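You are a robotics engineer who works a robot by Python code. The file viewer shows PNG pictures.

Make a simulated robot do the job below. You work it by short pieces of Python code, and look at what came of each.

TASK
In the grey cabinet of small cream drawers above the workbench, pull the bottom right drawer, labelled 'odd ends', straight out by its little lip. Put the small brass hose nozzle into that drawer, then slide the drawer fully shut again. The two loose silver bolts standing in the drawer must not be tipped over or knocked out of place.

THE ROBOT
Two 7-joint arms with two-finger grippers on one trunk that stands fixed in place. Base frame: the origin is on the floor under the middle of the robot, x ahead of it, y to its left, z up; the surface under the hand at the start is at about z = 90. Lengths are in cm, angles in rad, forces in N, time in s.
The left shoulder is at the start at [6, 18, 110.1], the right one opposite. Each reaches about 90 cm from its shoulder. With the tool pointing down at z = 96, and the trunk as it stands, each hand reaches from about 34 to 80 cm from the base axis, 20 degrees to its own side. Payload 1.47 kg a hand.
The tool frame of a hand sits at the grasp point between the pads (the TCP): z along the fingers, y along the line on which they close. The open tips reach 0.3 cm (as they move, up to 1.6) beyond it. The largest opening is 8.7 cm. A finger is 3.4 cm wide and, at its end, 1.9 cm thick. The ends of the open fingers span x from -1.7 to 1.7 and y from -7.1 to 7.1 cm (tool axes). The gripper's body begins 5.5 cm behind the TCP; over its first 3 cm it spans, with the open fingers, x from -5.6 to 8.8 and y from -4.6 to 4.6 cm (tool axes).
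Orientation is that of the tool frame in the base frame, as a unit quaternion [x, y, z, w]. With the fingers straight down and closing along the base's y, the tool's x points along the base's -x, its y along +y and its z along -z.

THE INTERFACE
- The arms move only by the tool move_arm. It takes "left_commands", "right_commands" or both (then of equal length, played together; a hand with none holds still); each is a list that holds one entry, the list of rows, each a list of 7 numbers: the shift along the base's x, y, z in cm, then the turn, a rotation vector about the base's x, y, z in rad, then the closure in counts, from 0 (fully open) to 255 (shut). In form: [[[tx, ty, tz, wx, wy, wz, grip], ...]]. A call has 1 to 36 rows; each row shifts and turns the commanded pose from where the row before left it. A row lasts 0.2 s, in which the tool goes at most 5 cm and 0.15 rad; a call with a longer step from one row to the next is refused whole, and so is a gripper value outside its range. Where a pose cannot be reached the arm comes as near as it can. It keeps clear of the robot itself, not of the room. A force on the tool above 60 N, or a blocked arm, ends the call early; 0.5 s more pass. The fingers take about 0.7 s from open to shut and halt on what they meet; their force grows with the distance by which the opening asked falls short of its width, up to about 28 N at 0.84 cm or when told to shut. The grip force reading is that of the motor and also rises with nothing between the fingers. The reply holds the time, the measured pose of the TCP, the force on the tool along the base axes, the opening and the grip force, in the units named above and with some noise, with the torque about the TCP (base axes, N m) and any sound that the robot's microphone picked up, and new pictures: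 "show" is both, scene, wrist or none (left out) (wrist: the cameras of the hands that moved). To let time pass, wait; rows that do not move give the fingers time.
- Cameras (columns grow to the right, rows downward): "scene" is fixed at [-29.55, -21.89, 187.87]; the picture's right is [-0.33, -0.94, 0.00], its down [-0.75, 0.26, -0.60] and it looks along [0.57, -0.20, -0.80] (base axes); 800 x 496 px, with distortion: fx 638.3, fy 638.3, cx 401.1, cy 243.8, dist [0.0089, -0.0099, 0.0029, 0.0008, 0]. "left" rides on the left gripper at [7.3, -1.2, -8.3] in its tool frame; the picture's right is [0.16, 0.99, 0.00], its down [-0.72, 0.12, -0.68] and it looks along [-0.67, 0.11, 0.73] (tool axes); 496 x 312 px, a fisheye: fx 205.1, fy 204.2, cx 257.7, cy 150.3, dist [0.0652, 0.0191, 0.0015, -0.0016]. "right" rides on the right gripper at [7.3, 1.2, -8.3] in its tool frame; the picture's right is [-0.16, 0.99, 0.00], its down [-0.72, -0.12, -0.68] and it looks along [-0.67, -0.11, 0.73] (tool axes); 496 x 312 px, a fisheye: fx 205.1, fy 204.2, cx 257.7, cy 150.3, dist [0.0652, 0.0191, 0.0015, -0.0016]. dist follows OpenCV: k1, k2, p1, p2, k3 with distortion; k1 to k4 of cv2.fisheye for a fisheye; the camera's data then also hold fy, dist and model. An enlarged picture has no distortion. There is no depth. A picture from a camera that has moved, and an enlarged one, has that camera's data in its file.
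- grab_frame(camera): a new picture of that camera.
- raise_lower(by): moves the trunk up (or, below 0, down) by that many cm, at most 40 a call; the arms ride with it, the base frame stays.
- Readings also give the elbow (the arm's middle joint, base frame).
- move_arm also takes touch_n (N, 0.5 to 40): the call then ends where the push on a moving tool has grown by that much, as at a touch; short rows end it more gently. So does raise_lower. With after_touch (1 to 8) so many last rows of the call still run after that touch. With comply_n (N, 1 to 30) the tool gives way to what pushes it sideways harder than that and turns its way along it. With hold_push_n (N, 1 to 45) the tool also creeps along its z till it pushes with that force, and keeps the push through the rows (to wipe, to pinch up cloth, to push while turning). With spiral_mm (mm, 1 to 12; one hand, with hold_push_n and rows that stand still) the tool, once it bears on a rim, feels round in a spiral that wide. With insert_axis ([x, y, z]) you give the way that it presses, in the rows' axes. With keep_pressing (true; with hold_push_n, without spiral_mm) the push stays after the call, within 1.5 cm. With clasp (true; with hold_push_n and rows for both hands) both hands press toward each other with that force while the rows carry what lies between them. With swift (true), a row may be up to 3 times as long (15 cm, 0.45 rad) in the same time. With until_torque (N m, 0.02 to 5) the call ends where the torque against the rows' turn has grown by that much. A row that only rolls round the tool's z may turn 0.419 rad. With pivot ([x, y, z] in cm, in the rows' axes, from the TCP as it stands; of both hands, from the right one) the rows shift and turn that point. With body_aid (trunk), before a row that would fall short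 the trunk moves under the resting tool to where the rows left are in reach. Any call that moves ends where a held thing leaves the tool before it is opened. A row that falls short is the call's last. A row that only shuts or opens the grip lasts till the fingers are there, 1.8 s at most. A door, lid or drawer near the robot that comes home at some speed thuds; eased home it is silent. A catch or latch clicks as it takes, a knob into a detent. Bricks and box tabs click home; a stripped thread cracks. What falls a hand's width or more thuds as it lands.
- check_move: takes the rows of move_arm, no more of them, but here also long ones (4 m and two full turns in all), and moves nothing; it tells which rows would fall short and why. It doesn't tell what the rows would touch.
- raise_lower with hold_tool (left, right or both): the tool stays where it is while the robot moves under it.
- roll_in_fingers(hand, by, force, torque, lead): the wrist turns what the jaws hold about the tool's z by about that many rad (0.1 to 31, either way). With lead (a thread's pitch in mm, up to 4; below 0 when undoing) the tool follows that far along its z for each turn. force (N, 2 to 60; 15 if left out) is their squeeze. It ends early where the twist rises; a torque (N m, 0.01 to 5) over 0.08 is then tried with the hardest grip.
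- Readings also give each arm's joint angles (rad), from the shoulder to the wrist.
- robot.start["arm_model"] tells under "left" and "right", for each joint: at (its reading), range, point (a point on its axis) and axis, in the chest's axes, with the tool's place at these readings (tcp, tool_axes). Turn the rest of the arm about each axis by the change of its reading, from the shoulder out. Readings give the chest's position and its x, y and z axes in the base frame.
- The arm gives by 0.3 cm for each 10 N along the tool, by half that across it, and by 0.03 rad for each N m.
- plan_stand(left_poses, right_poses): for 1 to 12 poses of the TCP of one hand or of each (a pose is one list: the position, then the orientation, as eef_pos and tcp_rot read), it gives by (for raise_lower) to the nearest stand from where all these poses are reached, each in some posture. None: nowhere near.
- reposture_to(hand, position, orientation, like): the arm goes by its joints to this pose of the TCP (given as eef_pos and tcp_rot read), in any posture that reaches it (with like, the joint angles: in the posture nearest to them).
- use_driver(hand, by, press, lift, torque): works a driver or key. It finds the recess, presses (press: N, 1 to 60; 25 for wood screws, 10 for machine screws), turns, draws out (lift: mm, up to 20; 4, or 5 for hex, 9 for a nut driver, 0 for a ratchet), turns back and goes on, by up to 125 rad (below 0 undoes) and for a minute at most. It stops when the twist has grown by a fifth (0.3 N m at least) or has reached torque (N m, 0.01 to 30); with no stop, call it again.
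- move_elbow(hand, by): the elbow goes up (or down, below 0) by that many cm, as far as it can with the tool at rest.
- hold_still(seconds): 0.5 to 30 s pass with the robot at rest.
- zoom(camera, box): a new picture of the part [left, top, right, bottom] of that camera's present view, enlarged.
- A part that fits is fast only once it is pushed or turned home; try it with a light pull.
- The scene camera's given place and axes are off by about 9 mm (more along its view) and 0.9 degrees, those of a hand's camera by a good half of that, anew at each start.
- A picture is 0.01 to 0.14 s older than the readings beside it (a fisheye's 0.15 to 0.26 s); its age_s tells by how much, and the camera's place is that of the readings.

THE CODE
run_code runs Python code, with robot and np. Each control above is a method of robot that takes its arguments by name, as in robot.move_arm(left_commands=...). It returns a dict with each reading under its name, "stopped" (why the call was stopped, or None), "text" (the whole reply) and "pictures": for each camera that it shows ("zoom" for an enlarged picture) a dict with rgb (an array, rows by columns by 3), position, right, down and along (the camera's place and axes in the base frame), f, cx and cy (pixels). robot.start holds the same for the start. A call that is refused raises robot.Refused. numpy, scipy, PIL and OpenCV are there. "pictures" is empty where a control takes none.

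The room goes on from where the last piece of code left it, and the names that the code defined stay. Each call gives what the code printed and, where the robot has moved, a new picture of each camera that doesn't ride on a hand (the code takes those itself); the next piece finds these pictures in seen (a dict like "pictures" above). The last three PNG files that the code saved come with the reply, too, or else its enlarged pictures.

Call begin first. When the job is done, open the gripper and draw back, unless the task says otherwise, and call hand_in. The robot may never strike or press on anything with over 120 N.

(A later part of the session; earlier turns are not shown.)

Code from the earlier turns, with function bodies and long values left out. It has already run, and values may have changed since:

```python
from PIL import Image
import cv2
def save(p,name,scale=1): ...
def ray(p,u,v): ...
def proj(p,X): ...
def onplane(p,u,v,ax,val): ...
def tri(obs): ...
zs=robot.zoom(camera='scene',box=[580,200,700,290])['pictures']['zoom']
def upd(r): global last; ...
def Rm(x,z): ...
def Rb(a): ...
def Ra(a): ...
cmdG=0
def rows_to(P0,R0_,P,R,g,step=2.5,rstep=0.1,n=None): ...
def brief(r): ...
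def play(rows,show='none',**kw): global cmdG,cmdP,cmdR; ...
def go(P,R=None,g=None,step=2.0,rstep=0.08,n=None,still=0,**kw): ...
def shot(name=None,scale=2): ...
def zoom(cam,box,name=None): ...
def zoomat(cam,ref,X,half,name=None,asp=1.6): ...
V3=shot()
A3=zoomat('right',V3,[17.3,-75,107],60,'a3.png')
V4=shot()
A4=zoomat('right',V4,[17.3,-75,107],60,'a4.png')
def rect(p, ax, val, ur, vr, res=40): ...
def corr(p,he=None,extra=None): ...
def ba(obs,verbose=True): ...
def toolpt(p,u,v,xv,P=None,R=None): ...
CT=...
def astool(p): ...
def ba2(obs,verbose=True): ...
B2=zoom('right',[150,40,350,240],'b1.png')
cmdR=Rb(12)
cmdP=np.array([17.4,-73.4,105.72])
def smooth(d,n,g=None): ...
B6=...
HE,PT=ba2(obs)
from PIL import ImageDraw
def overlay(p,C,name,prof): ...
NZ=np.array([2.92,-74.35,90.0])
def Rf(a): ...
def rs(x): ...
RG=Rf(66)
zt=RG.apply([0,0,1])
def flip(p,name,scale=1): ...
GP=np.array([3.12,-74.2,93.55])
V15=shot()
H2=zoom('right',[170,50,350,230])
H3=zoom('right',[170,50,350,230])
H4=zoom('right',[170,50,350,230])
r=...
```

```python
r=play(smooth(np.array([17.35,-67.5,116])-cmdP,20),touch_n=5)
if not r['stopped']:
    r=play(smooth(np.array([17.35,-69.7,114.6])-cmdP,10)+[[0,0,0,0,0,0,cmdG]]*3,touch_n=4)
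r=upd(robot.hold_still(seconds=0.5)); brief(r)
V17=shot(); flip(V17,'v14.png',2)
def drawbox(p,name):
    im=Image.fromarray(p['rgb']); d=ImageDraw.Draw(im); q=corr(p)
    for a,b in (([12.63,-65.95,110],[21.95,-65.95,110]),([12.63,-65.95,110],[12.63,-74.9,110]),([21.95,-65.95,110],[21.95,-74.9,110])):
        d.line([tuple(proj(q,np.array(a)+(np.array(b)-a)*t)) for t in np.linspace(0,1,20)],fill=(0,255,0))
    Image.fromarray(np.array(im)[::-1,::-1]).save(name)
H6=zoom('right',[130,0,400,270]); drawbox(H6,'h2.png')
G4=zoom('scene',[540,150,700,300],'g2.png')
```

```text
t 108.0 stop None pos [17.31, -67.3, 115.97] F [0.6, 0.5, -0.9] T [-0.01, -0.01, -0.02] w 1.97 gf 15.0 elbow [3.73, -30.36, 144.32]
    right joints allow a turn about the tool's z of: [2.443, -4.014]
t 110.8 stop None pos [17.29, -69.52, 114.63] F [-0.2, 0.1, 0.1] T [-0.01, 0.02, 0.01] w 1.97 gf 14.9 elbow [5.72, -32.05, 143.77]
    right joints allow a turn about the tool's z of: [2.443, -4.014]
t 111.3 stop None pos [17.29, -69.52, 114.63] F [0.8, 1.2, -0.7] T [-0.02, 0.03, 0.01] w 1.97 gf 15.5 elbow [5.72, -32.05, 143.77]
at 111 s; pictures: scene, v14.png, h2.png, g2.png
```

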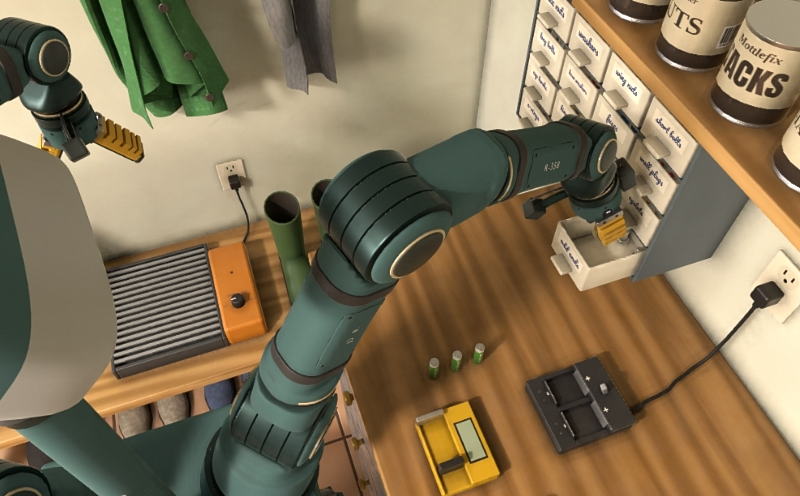

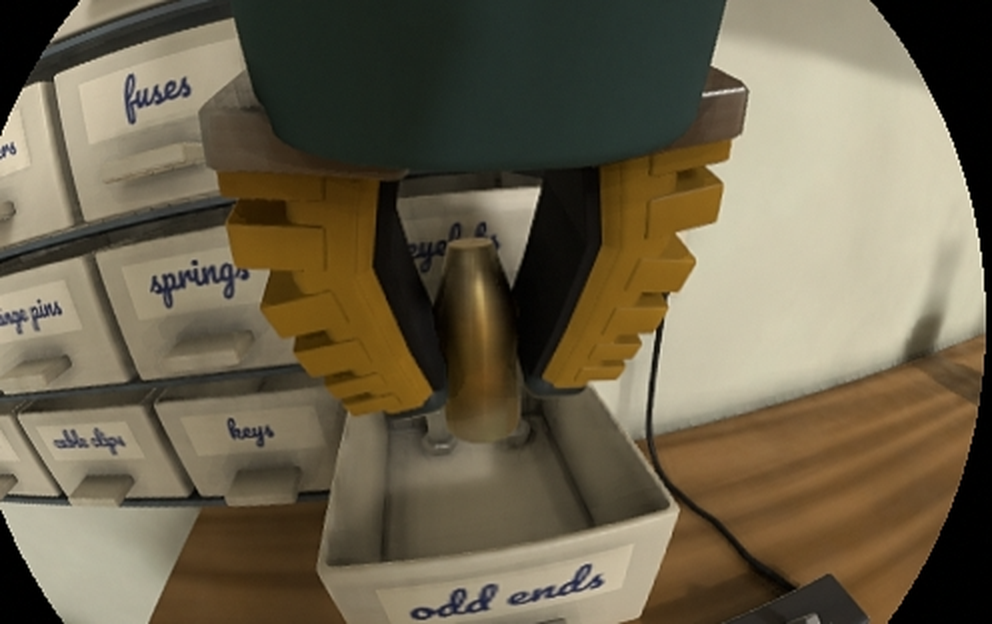

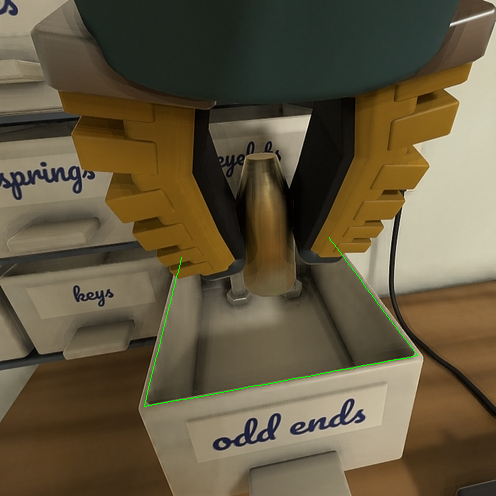

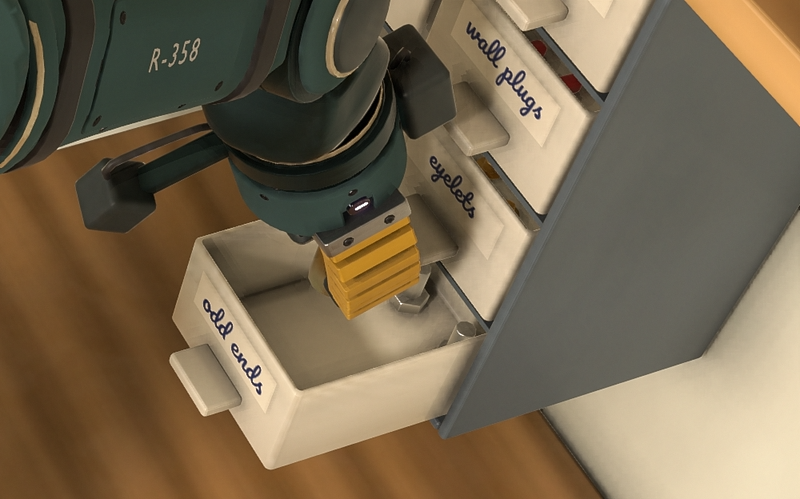

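```python
r=play(smooth(np.array([17.35,-69.95,109.2])-cmdP,22),touch_n=3)
r=upd(robot.hold_still(seconds=0.8)); brief(r)
def camtcp(p):
    M=np.column_stack([p['right'],p['down'],p['along']]); Mt=np.column_stack([CT['right'],CT['down'],CT['along']])
    R=M@np.linalg.inv(Mt); return p['position']-R@CT['position']
V18=shot(); flip(V18,'v14.png',2); print(camtcp(V18))
H7=zoom('right',[110,30,410,290]); drawbox(H7,'h2.png')
G4=zoom('scene',[540,170,680,300],'g2.png')
```

```text
t 116.1 stop None pos [17.23, -69.8, 109.22] F [1.1, -0.9, -0.1] T [-0.02, 0.02, 0.02] w 1.97 gf 14.5 elbow [7.24, -33.84, 142.96]
    right joints allow a turn about the tool's z of: [2.443, -3.491]
t 116.9 stop None pos [17.23, -69.8, 109.21] F [-0.7, 0.0, -0.5] T [-0.01, 0.01, -0.01] w 1.97 gf 14.8 elbow [7.24, -33.84, 142.96]
[ 17.21 -69.84 109.22]
at 117 s; pictures: scene, v14.png, h2.png, g2.png
```

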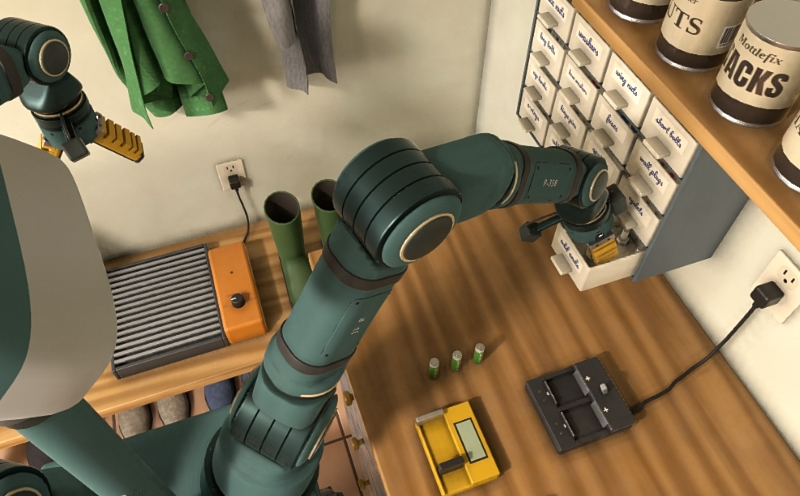

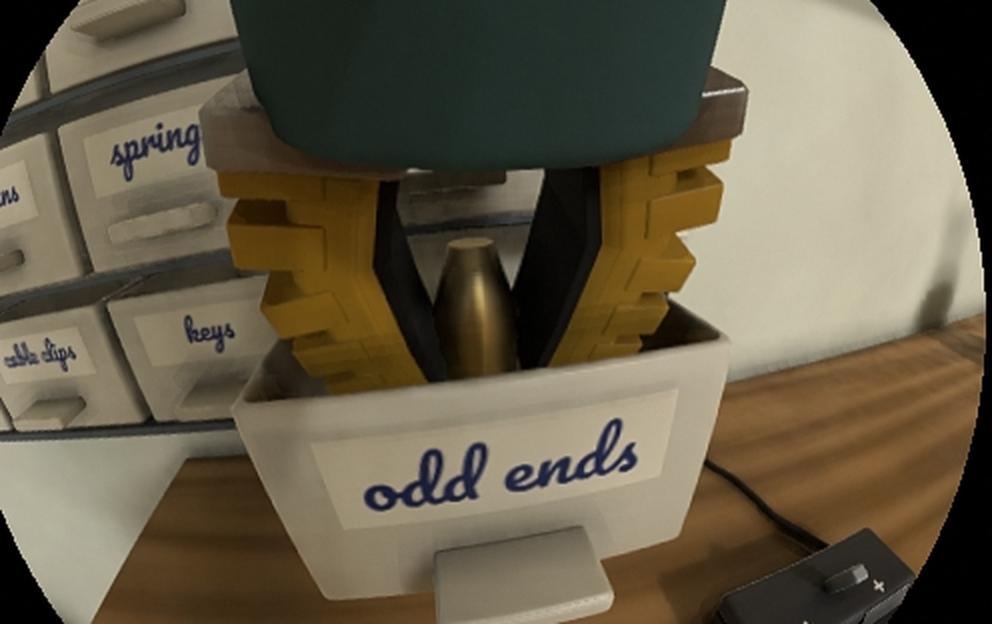

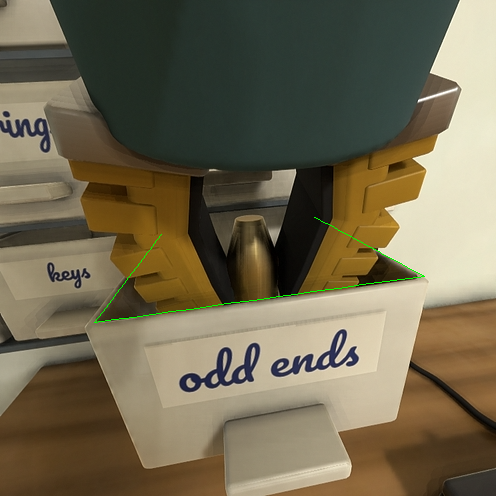

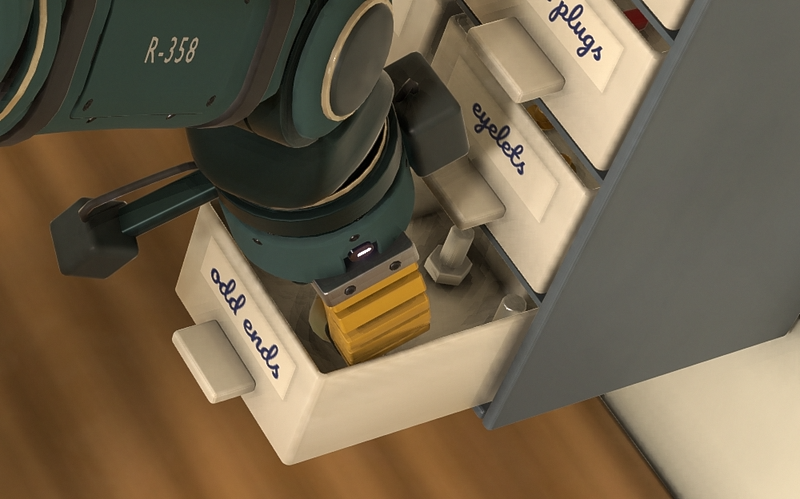

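```python
r=play(smooth(np.array([17.45,-69.95,108.1])-cmdP,8),touch_n=3)
if not r['stopped']:
    r=play([[0,0,-0.06,0,0,0,cmdG]]*22,touch_n=2.5)
r=upd(robot.hold_still(seconds=1.0)); brief(r)
V19=shot(); flip(V19,'v14.png',2); print(camtcp(V19))
H8=zoom('right',[110,50,410,310]); drawbox(H8,'h2.png')
G4=zoom('scene',[540,170,680,300],'g2.png')
```

```text
t 118.8 stop None pos [17.28, -69.81, 108.1] F [0.3, 0.5, -0.5] T [-0.02, -0.02, -0.01] w 1.97 gf 14.9 elbow [7.76, -34.29, 142.62]
    right joints allow a turn about the tool's z of: [2.443, -3.491]
t 121.2 stop stopped in row 9 (right hand): the force on the tool changed by as much as was asked; the commanded pose now lies on the row's line, as far along as the tool got pos [17.37, -69.88, 107.86] F [-0.5, -0.2, 0.6] T [0.01, -0.02, 0.01] w 2.01 gf 15.6 elbow [7.71, -34.55, 143.0]
    right joints allow a turn about the tool's z of: [2.443, -3.491]
    stopped in row 9 (right hand): the force on the tool changed by as much as was asked; the commanded pose now lies on the row's line, as far along as the tool got
t 122.2 stop None pos [17.37, -69.89, 107.86] F [-0.3, -0.6, 0.2] T [0.0, -0.03, 0.0] w 2.01 gf 15.2 elbow [7.71, -34.55, 143.0]
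[ 17.2 -69.9 107.8]
at 122 s; pictures: scene, v14.png, h2.png, g2.png
```

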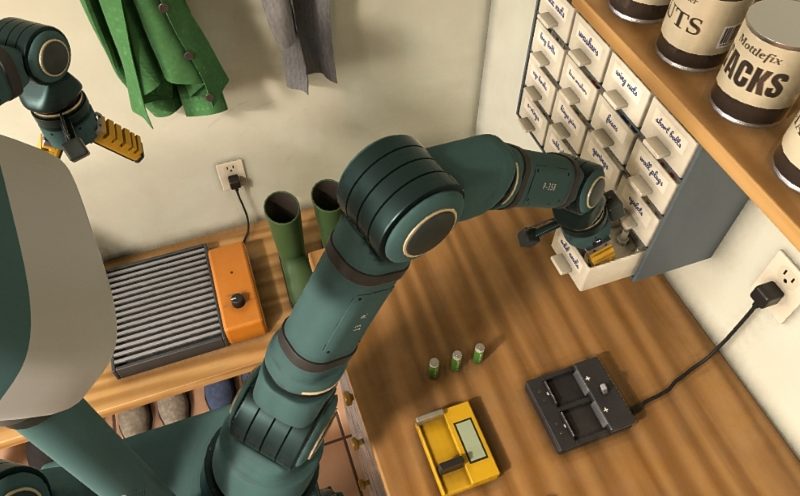

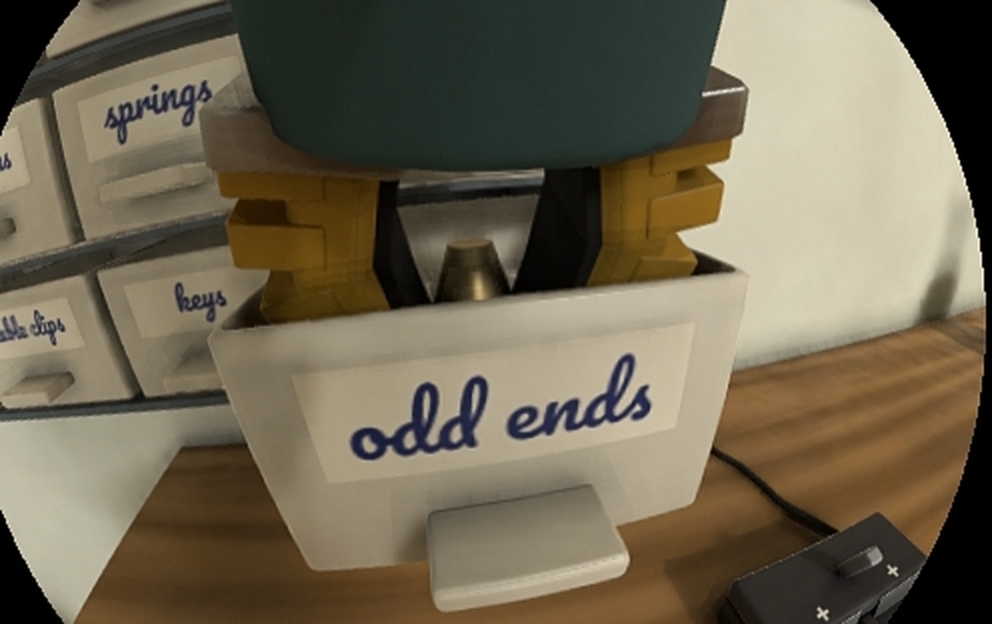

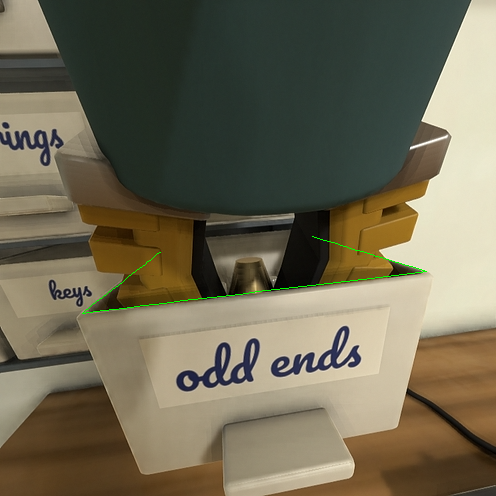

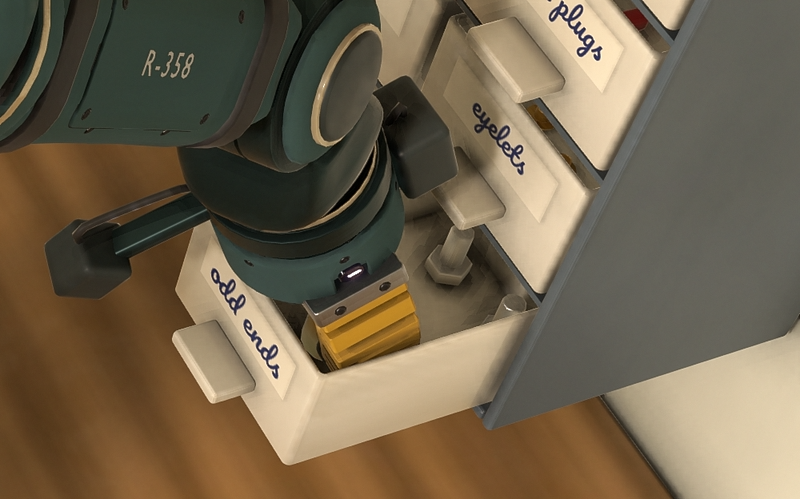

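```python
r=play([[0,0,-0.04,0,0,0,cmdG]]*3+[[0,0,0,0,0,0,cmdG]]*5)
H9=zoom('right',[200,130,330,260]); flip(H9,'h1.png')
```

```text
t 123.8 stop None pos [17.37, -69.89, 107.82] F [-0.3, -0.4, 3.7] T [-0.02, 0.02, 0.01] w 2.09 gf 17.2 elbow [8.12, -34.72, 142.97]
    right joints allow a turn about the tool's z of: [2.443, -3.491]
at 124 s; pictures: scene, h1.png
```

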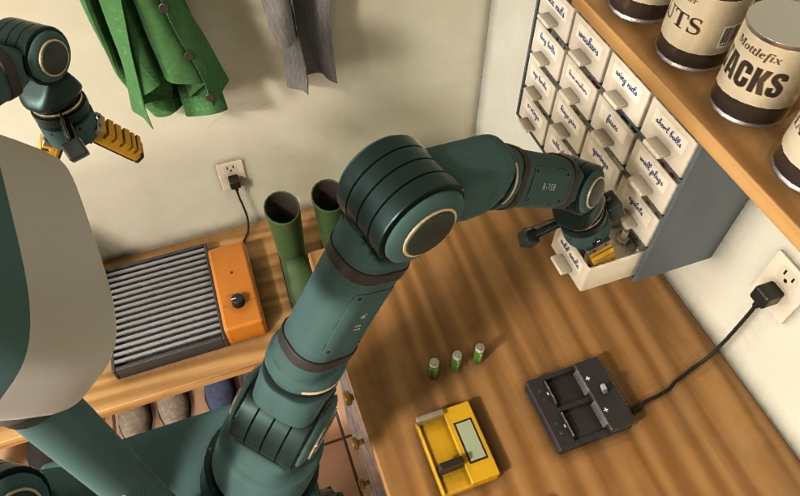

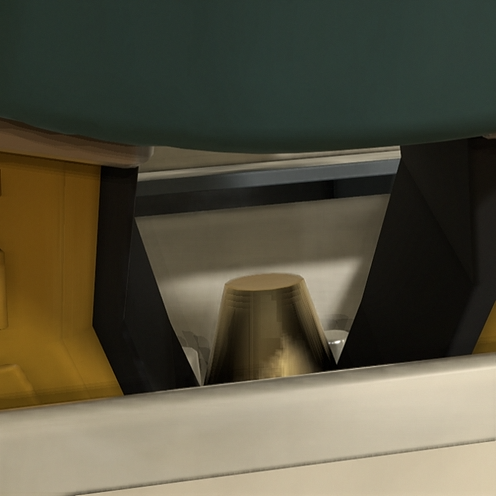

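```python
r=play([[0,0,0,0,0,0,g] for g in (198,186,173,173,173,173,173)])
H10=zoom('right',[160,110,370,290]); flip(H10,'h1.png')
G4=zoom('scene',[540,170,680,300],'g2.png')
```

```text
t 126.0 stop None pos [17.38, -69.87, 107.81] F [-0.2, -0.3, -0.2] T [-0.03, 0.02, 0.02] w 2.98 gf 4.3 elbow [8.12, -34.72, 142.97]
    right joints allow a turn about the tool's z of: [2.443, -3.491]
at 126 s; pictures: scene, h1.png, g2.png
```

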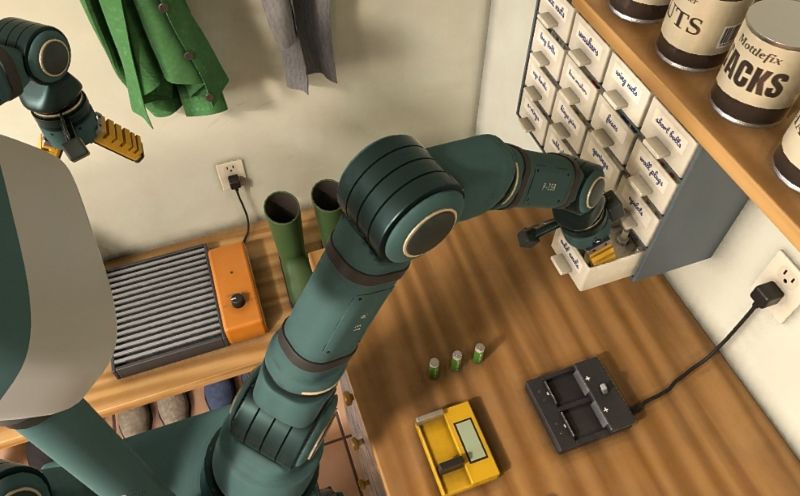

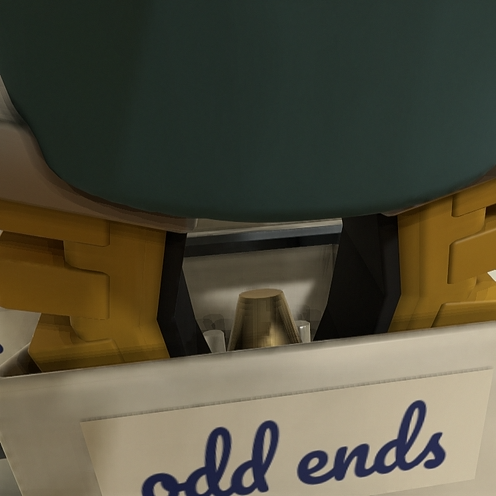

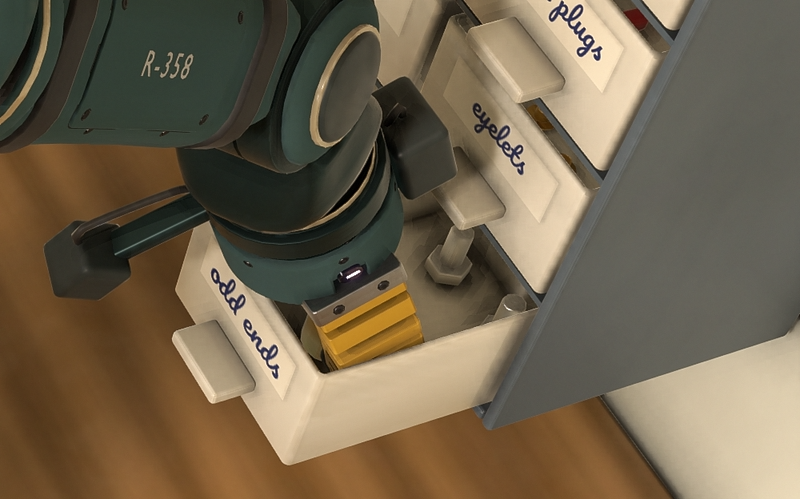

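```python
r=play(smooth([0,0.5,2.8],16),touch_n=3)
if not r['stopped']:
    r=play(smooth([0,1.6,4.2],12)+[[0,0,0,0,0,0,cmdG]]*3)
V20=shot(); flip(V20,'v14.png',2)
H11=zoom('right',[150,0,370,220]); flip(H11,'h1.png')
G4=zoom('scene',[530,195,680,315],'g2.png')
```

```text
t 129.4 stop None pos [17.43, -69.39, 110.28] F [0.5, -0.9, -0.4] T [-0.04, -0.03, 0.0] w 2.98 gf 5.1 elbow [6.6, -33.58, 143.16]
    right joints allow a turn about the tool's z of: [2.443, -3.491]
t 132.5 stop None pos [17.33, -67.74, 114.46] F [0.7, 0.0, 0.1] T [0.03, 0.02, 0.01] w 2.98 gf 4.7 elbow [4.16, -30.75, 144.12]
    right joints allow a turn about the tool's z of: [2.443, -4.014]
at 133 s; pictures: scene, v14.png, h1.png, g2.png
```

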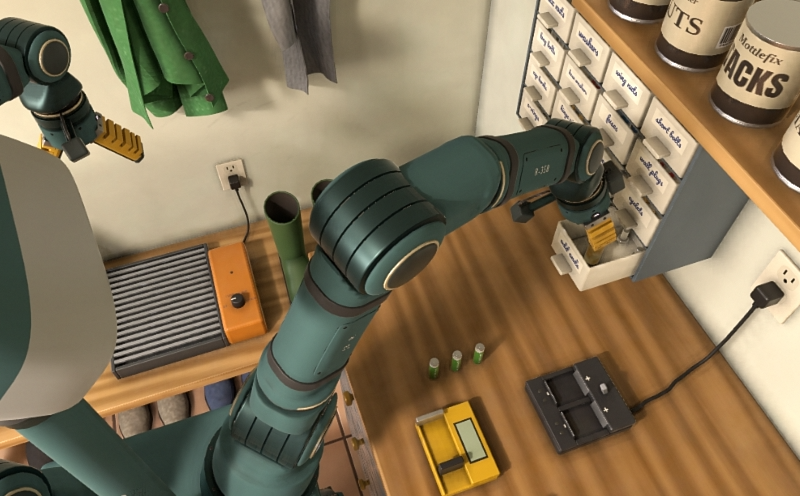

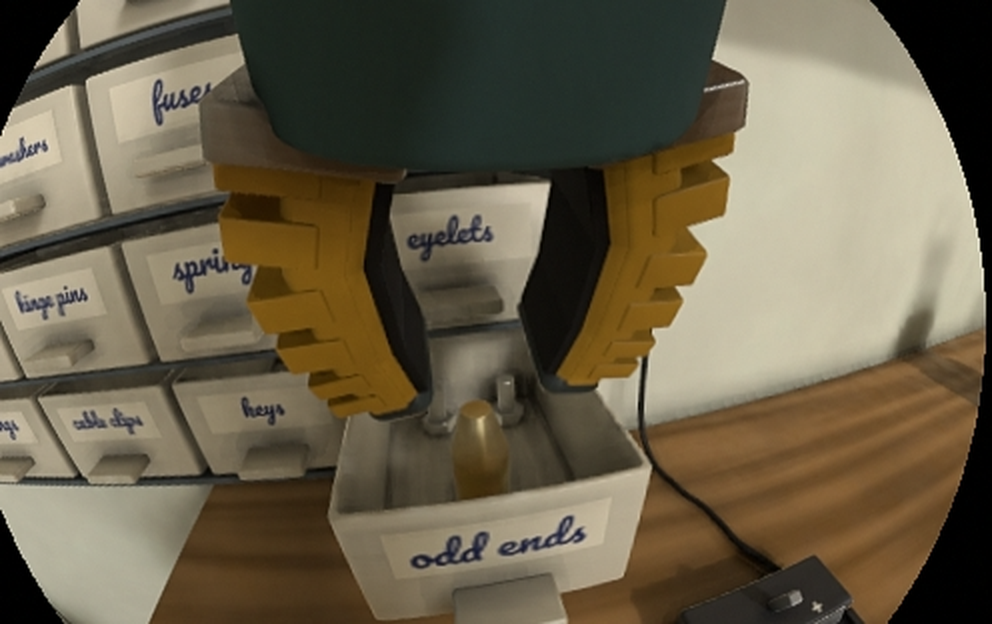

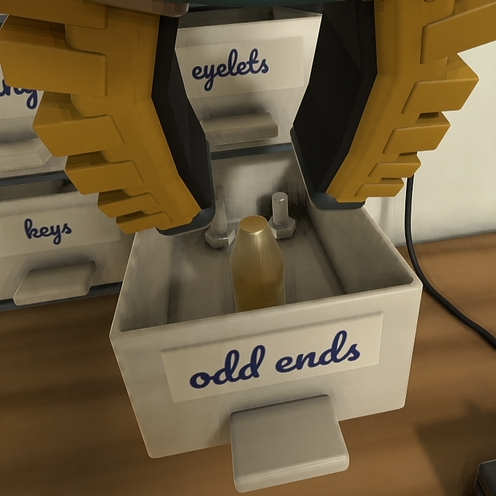

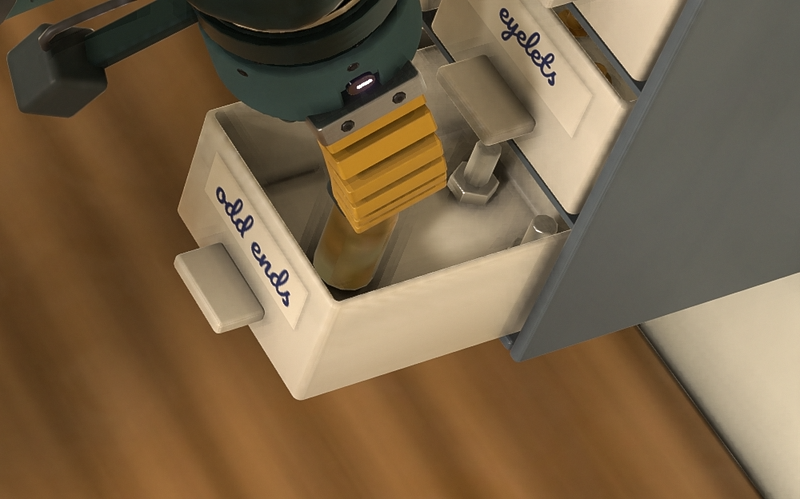

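```python
r=go([17.4,-61,118],Rf(60),115,step=1.2)
ax=cmdR.apply([0,0,1]); n=24
rows=[[0,0,0,*map(float,-ax*np.pi/n),115] for _ in range(n)]
print(robot.check_move(right_commands=[rows])['text'])
r=play(rows)
print((cmdR*Rb(60).inv()).as_rotvec())
r=go([17.42,-65,115],Rb(35),0,step=1.0,rstep=0.06,still=4)
V21=shot(); C5=zoom('right',[180,25,350,195],'c1.png')
G5=zoom('scene',[530,195,680,315],'g2.png')
```

```text
t 134.4 stop None pos [17.25, -60.95, 117.9] F [-0.1, 0.5, -0.2] T [-0.02, 0.0, 0.01] w 4.96 gf 3.8 elbow [-0.87, -25.28, 145.12]
    right joints allow a turn about the tool's z of: [2.967, -4.189]
every row is in reach
t 139.7 stop None pos [17.21, -60.91, 117.91] F [-0.1, 0.2, 0.3] T [-0.01, -0.02, -0.01] w 4.96 gf 4.0 elbow [-7.61, -29.76, 141.99]
    right joints allow a turn about the tool's z of: [6.283, -1.047]
[-0.  0. -0.]
t 142.1 stop None pos [17.42, -64.79, 114.77] F [0.3, -0.5, 0.5] T [0.05, 0.04, 0.01] w 8.7 gf 0.0 elbow [-3.63, -29.24, 143.59]
    right joints allow a turn about the tool's z of: [4.887, -1.745]
at 142 s; pictures: scene, c1.png, g2.png
```

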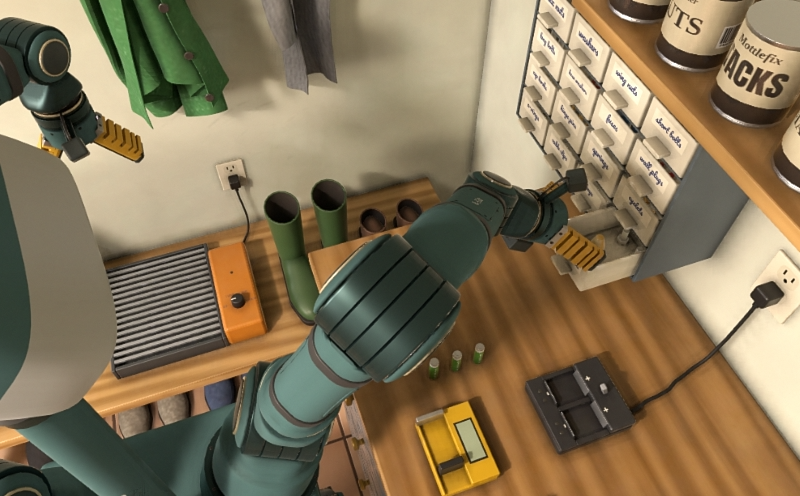

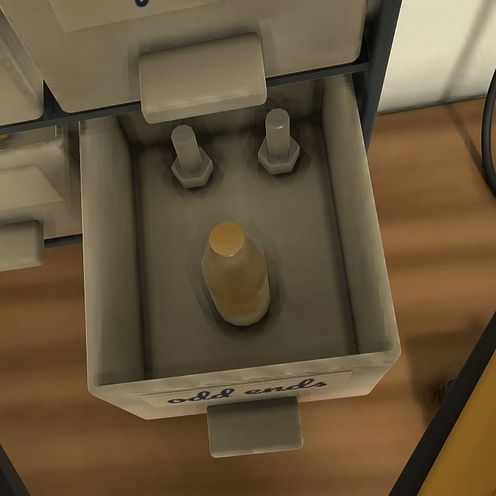

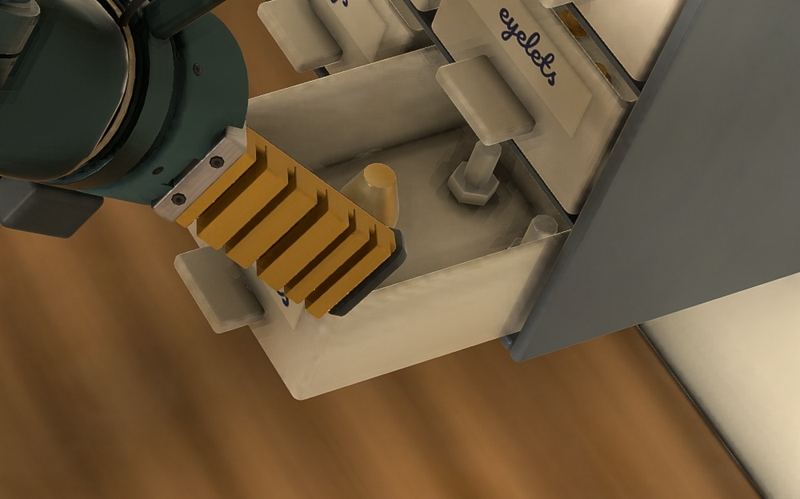

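```python
print('nozzle top',tri([(corr(C5),226,239),(corr(H11),495-252,495-223),(corr(H10),495-260,495-293)]))
print('divider underside',[onplane(corr(B2),*uv,1,-74.9) for uv in ((130,48),(300,11))],[onplane(corr(B6),*uv,1,-74.9) for uv in ((150,85),(400,38))])
for k,uv in (('oBoltTopL',(182,133)),('oBoltTopR',(277,117))): print(k,PT[k],onplane(corr(C5),*uv,2,PT[k][2]))
r=go([17.42,-62.0,114.5],Rb(25),115,step=1.0,rstep=0.06,still=1)
r=go([17.42,-62.3,105.9],Rb(14),115,step=0.8,rstep=0.05,touch_n=4)
r=upd(robot.hold_still(seconds=0.5)); brief(r)
B10=zoom('right',[150,10,350,210],'b1.png')
```

```text
nozzle top (array([ 17.28, -70.4 , 109.88]), [0.08, 0.09, 0.08])
divider underside [array([ 18.85, -74.9 , 110.91]), array([ 15.82, -74.9 , 110.99])] [array([ 18.95, -74.9 , 110.94]), array([ 13.69, -74.9 , 110.91])]
oBoltTopL [ 18.9  -77.24 106.49] [ 18.85 -77.25 106.49]
oBoltTopR [ 14.84 -77.09 106.65] [ 14.81 -77.1  106.65]
t 143.6 stop None pos [17.42, -61.96, 114.53] F [0.3, -0.4, -0.6] T [0.03, -0.02, -0.02] w 4.93 gf 3.4 elbow [-4.31, -29.1, 143.42]
    right joints allow a turn about the tool's z of: [4.887, -2.269]
t 147.4 stop None pos [17.47, -62.09, 105.87] F [-0.4, 0.8, -0.7] T [0.04, 0.0, -0.02] w 4.93 gf 4.0 elbow [10.93, -34.36, 142.36]
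    right joints allow a turn about the tool's z of: [3.142, -3.316]
t 147.9 stop None pos [17.42, -62.07, 105.9] F [0.4, -0.4, 0.2] T [0.01, 0.0, 0.0] w 4.93 gf 4.4 elbow [10.93, -34.36, 142.36]
at 148 s; pictures: scene, b1.png
```

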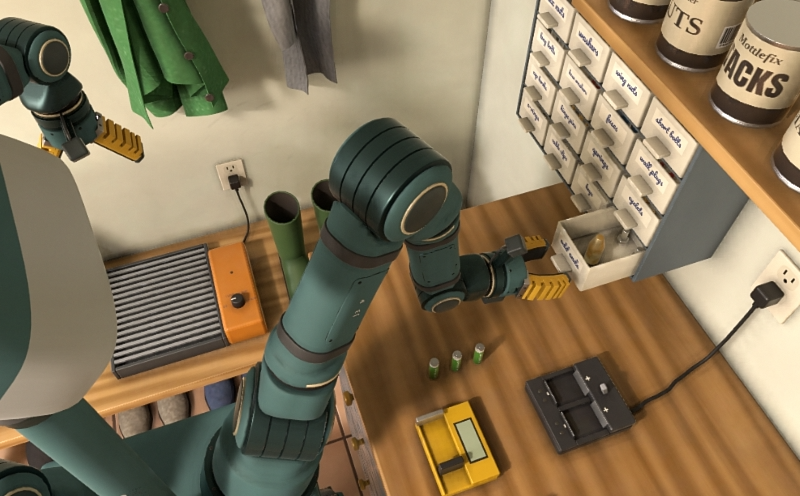

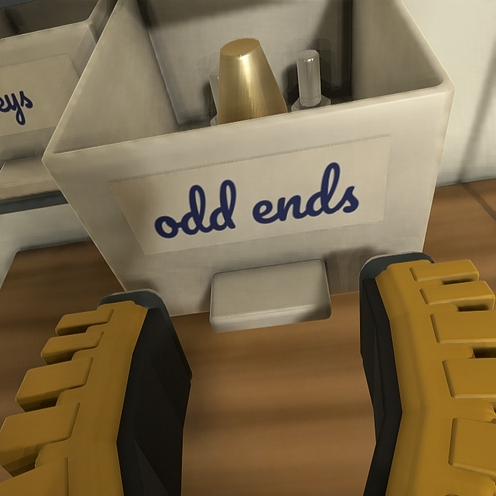

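```python
r=go([17.42,-63.7,105.72],Rb(12),115,step=0.2,still=2)
r=play([[0,0,0,0,0,0,g] for g in (130,145,148,148,148)])
r=play([[0,0,0,0,0,0,g] for g in (160,172,172,172,172,172)])
B11=zoom('right',[150,10,350,210],'b0.png')
if np.linalg.norm(r['right_force'])<5 and 3.1<r['right_width']<3.45:
    r=play(smooth([0,-4.0,0],30)+[[0,0,0,0,0,0,cmdG]]*3)
    B12=zoom('right',[150,10,350,210],'b1.png')
    G6=zoom('scene',[530,195,680,315],'g2.png')
```

```text
t 149.9 stop None pos [17.36, -63.73, 105.77] F [0.5, 0.3, -0.8] T [0.01, 0.04, -0.02] w 4.93 gf 4.0 elbow [12.59, -35.05, 141.81]
    right joints allow a turn about the tool's z of: [3.142, -3.491]
t 151.5 stop None pos [17.39, -63.74, 105.76] F [-0.3, 0.4, 0.2] T [-0.01, 0.03, 0.0] w 3.86 gf 4.4 elbow [12.59, -35.05, 141.81]
    right joints allow a turn about the tool's z of: [3.142, -3.491]
t 153.5 stop None pos [17.49, -63.72, 105.68] F [0.1, 0.5, 2.7] T [0.01, 0.04, -0.05] w 3.29 gf 14.3 elbow [12.96, -35.3, 141.75]
    right joints allow a turn about the tool's z of: [3.142, -3.491]
t 160.2 stop None pos [17.34, -67.7, 105.7] F [0.5, 1.4, 3.2] T [0.03, 0.01, -0.01] w 3.29 gf 14.0 elbow [13.92, -36.17, 140.77]
    right joints allow a turn about the tool's z of: [3.142, -3.316]
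at 160 s; pictures: scene, b0.png, b1.png, g2.png
```

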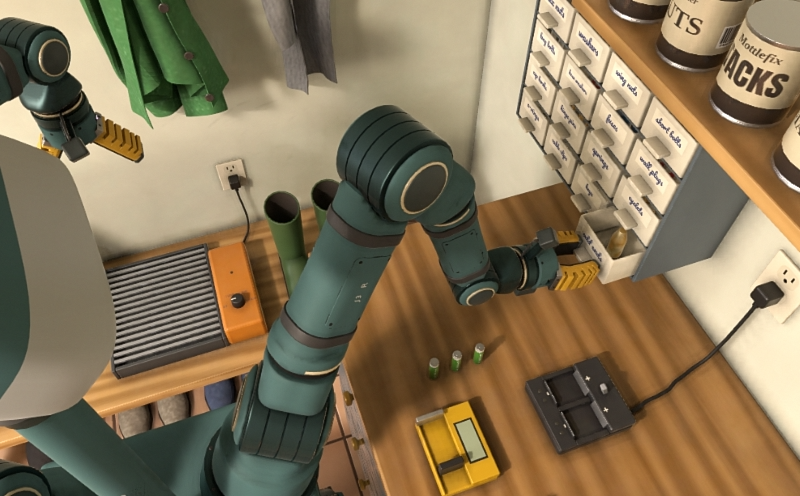

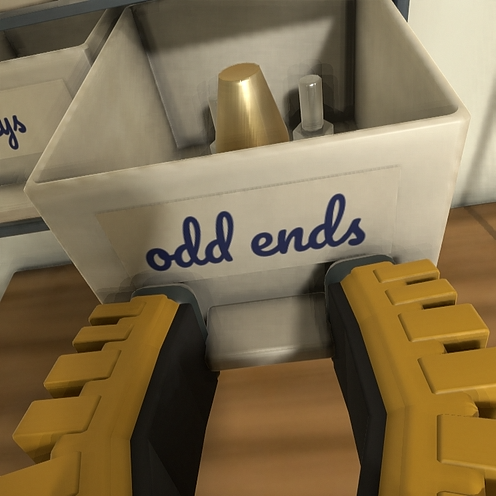

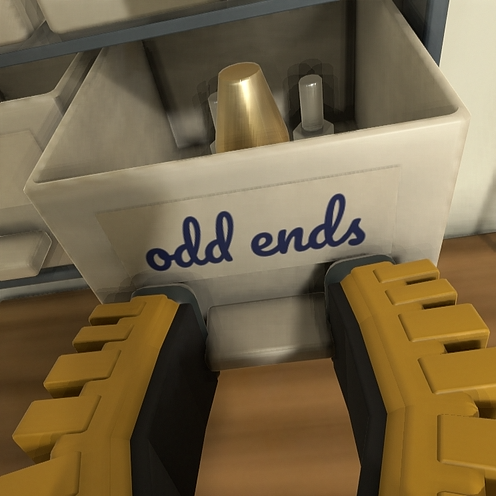

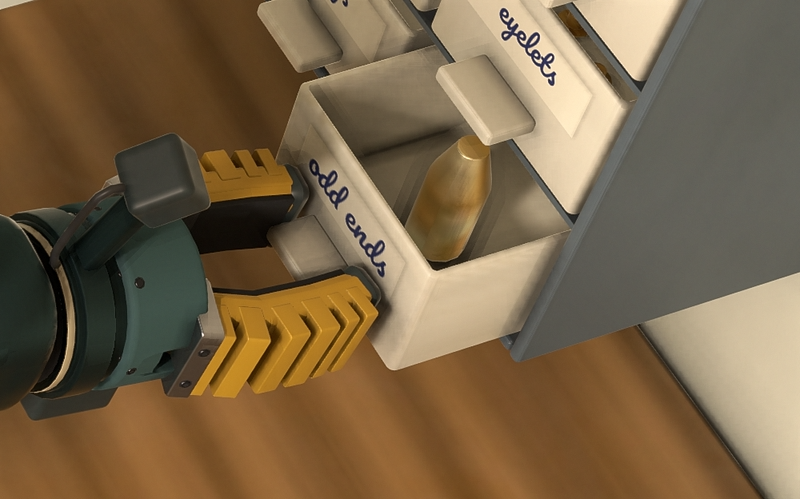

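```python
r=play(smooth([0,-1.5,0.05],16)+[[0,0,0,0,0,0,cmdG]]*3)
B13=zoom('right',[150,10,350,210],'b0.png')
d=np.abs(B13['rgb'][60:150,205:300].astype(float)-B12['rgb'][60:150,205:300]).mean(); print('diff',d)
G6=zoom('scene',[560,195,680,295],'g2.png')
```

```text
t 164.1 stop None pos [17.34, -69.15, 105.67] F [1.1, 0.7, -0.2] T [0.03, -0.05, 0.0] w 3.29 gf 13.6 elbow [14.17, -36.49, 140.67]
    right joints allow a turn about the tool's z of: [3.142, -3.316]
diff 12.632163742690059
at 164 s; pictures: scene, b0.png, g2.png
```

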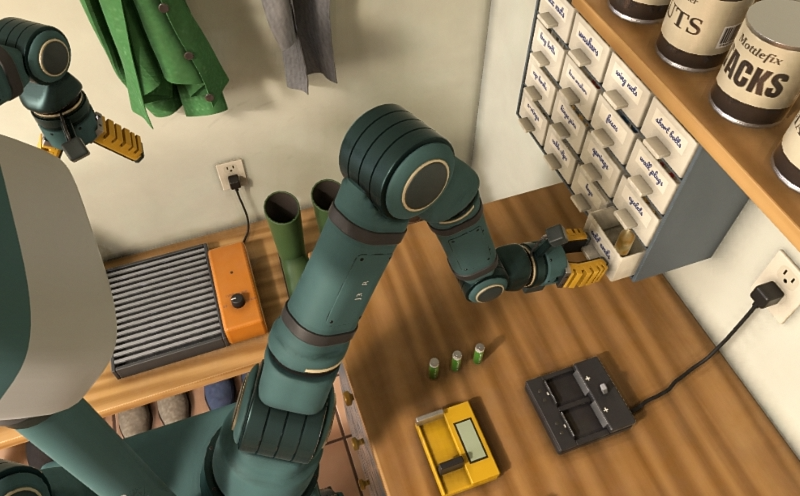

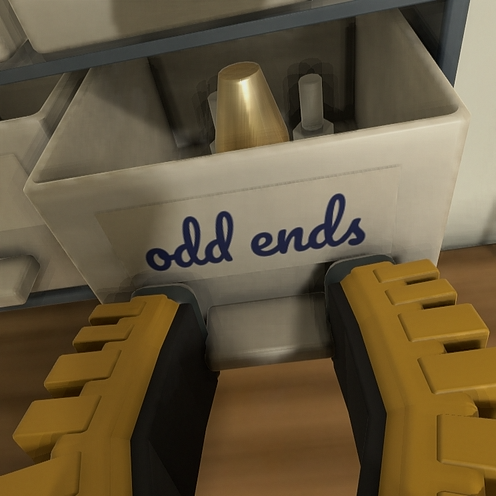

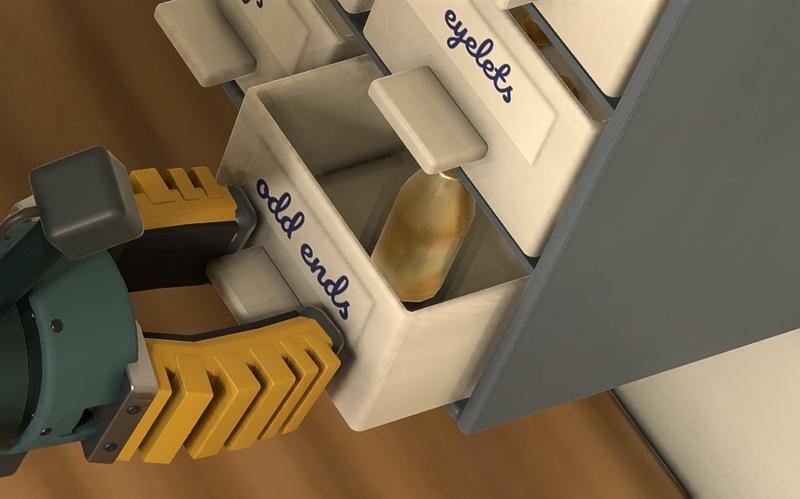

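```python
r=play(smooth([0,-3.35,0],28)+[[0,0,0,0,0,0,cmdG]]*3)
B14=zoom('right',[150,10,350,210],'b0.png')
r=play([[0,-0.04,0,0,0,0,cmdG]]*24,touch_n=4)
r=upd(robot.hold_still(seconds=1.0)); brief(r)
B15=zoom('right',[150,10,350,210],'b1.png')
G7=zoom('scene',[560,195,680,295],'g2.png')
```

```text
t 170.4 stop None pos [17.48, -72.55, 105.71] F [1.8, 0.3, -0.2] T [0.02, -0.04, 0.0] w 3.29 gf 14.0 elbow [15.72, -37.28, 139.46]
    right joints allow a turn about the tool's z of: [3.142, -3.142]
t 174.3 stop stopped in row 17 (right hand): the force on the tool changed by as much as was asked; the commanded pose now lies on the row's line, as far along as the tool got pos [17.39, -72.91, 105.78] F [0.7, 1.0, -0.1] T [0.02, -0.05, 0.0] w 3.29 gf 13.6 elbow [16.02, -37.85, 139.17]
    right joints allow a turn about the tool's z of: [3.142, -3.142]
    stopped in row 17 (right hand): the force on the tool changed by as much as was asked; the commanded pose now lies on the row's line, as far along as the tool got
t 175.3 stop None pos [17.39, -72.91, 105.78] F [0.4, 1.0, -0.7] T [0.02, -0.01, 0.0] w 3.29 gf 13.1 elbow [16.02, -37.85, 139.17]
at 175 s; pictures: scene, b0.png, b1.png, g2.png
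```

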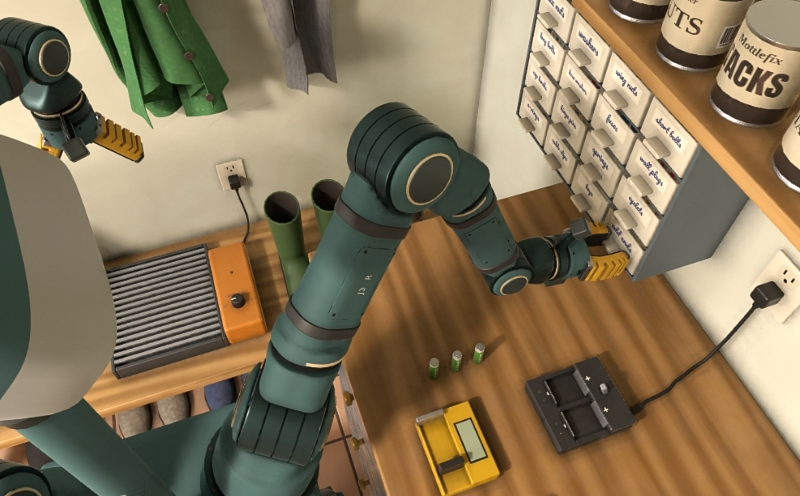

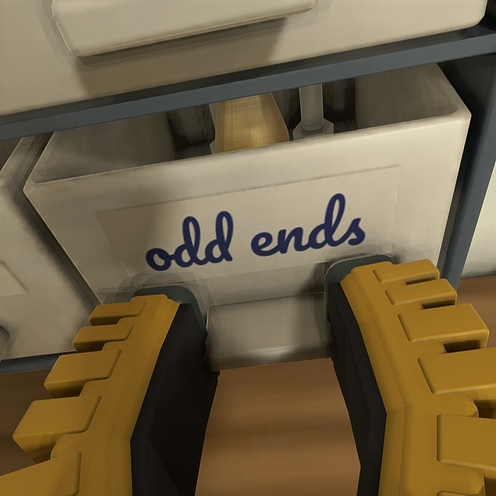

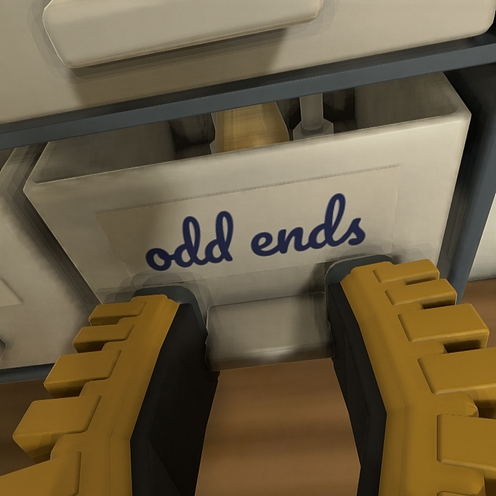

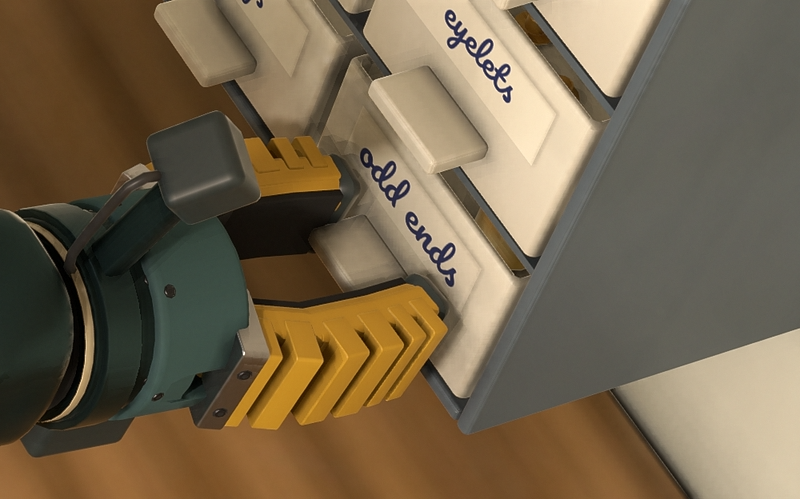

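```python
r=play([[0,-0.04,0,0,0,0,cmdG]]*2+[[0,0,0,0,0,0,cmdG]]*3)
r=play([[0,0,0,0,0,0,g] for g in (160,148,136,124,115,115,115)])
r=play(smooth([0,3.2,0],12))
r=go([17.3,-67,107],Rb(20),115,step=0.8)
r=go([11.5,-67,107],Rb(20),0,step=1.2,still=3)
Vc=shot(); E3=zoomat('right',V3,[17.3,-75,107],60,None)
r=go([23,-67,107],Rb(20),0,step=1.5,still=3)
E4=zoomat('right',V4,[17.3,-75,107],60,None)
Image.fromarray(np.vstack([np.hstack([A3['rgb'],E3['rgb']]),np.hstack([A4['rgb'],E4['rgb']])])).save('cmp.png')
r=go([18,-60,116],Rb(35),0,step=1.5,still=3)
G8=zoom('scene',[580,200,700,290])
Image.fromarray(np.vstack([zs['rgb'],G8['rgb']])).save('cmp2.png')
a=cv2.cvtColor(zs['rgb'],cv2.COLOR_RGB2GRAY)[120:320,220:380].astype(np.float32); b=cv2.cvtColor(G8['rgb'],cv2.COLOR_RGB2GRAY)[120:320,220:380].astype(np.float32)
print('label shift px',cv2.phaseCorrelate(a,b),'px per cm',np.linalg.norm(proj(zs,[17,-74,108])-proj(zs,[17,-75,108])))
```

```text
t 176.3 stop None pos [17.39, -72.92, 105.78] F [0.2, 1.6, 3.1] T [0.0, -0.02, 0.01] w 3.32 gf 14.2 elbow [16.06, -37.78, 139.38]
    right joints allow a turn about the tool's z of: [3.142, -3.142]
t 179.3 stop None pos [17.31, -73.05, 105.76] F [0.6, -0.4, -0.4] T [-0.06, 0.03, -0.01] w 4.96 gf 4.1 elbow [16.06, -37.78, 139.38]
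    right joints allow a turn about the tool's z of: [3.142, -3.142]
t 182.0 stop None pos [17.5, -69.82, 105.73] F [-0.1, 0.3, -0.1] T [-0.02, -0.01, -0.03] w 4.96 gf 4.4 elbow [15.21, -36.75, 140.12]
    right joints allow a turn about the tool's z of: [3.142, -3.316]
t 183.2 stop None pos [17.27, -67.1, 106.88] F [-0.2, -0.7, -0.9] T [-0.02, 0.01, 0.0] w 4.96 gf 4.1 elbow [9.06, -34.25, 142.71]
    right joints allow a turn about the tool's z of: [3.316, -3.142]
t 185.0 stop None pos [11.5, -67.07, 107.01] F [-0.2, 0.4, 0.0] T [0.03, 0.01, -0.01] w 8.73 gf 0.1 elbow [5.68, -33.81, 142.8]
    right joints allow a turn about the tool's z of: [4.712, -2.793]
t 187.3 stop None pos [23.1, -67.07, 106.86] F [0.3, -0.5, -1.0] T [-0.01, -0.01, 0.01] w 8.73 gf 0.1 elbow [14.32, -33.77, 142.44]
    right joints allow a turn about the tool's z of: [3.316, -3.491]
t 189.8 stop None pos [18.0, -60.02, 115.95] F [0.3, -1.2, -0.6] T [0.0, 0.0, -0.01] w 8.73 gf 0.0 elbow [-10.24, -30.72, 140.42]
    right joints allow a turn about the tool's z of: [4.712, -1.745]
label shift px ((-0.018782666008561932, -0.011467624160559353), 0.9594925473928452) px per cm 32.14783547483465
at 190 s; pictures: scene, cmp.png, cmp2.png
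```

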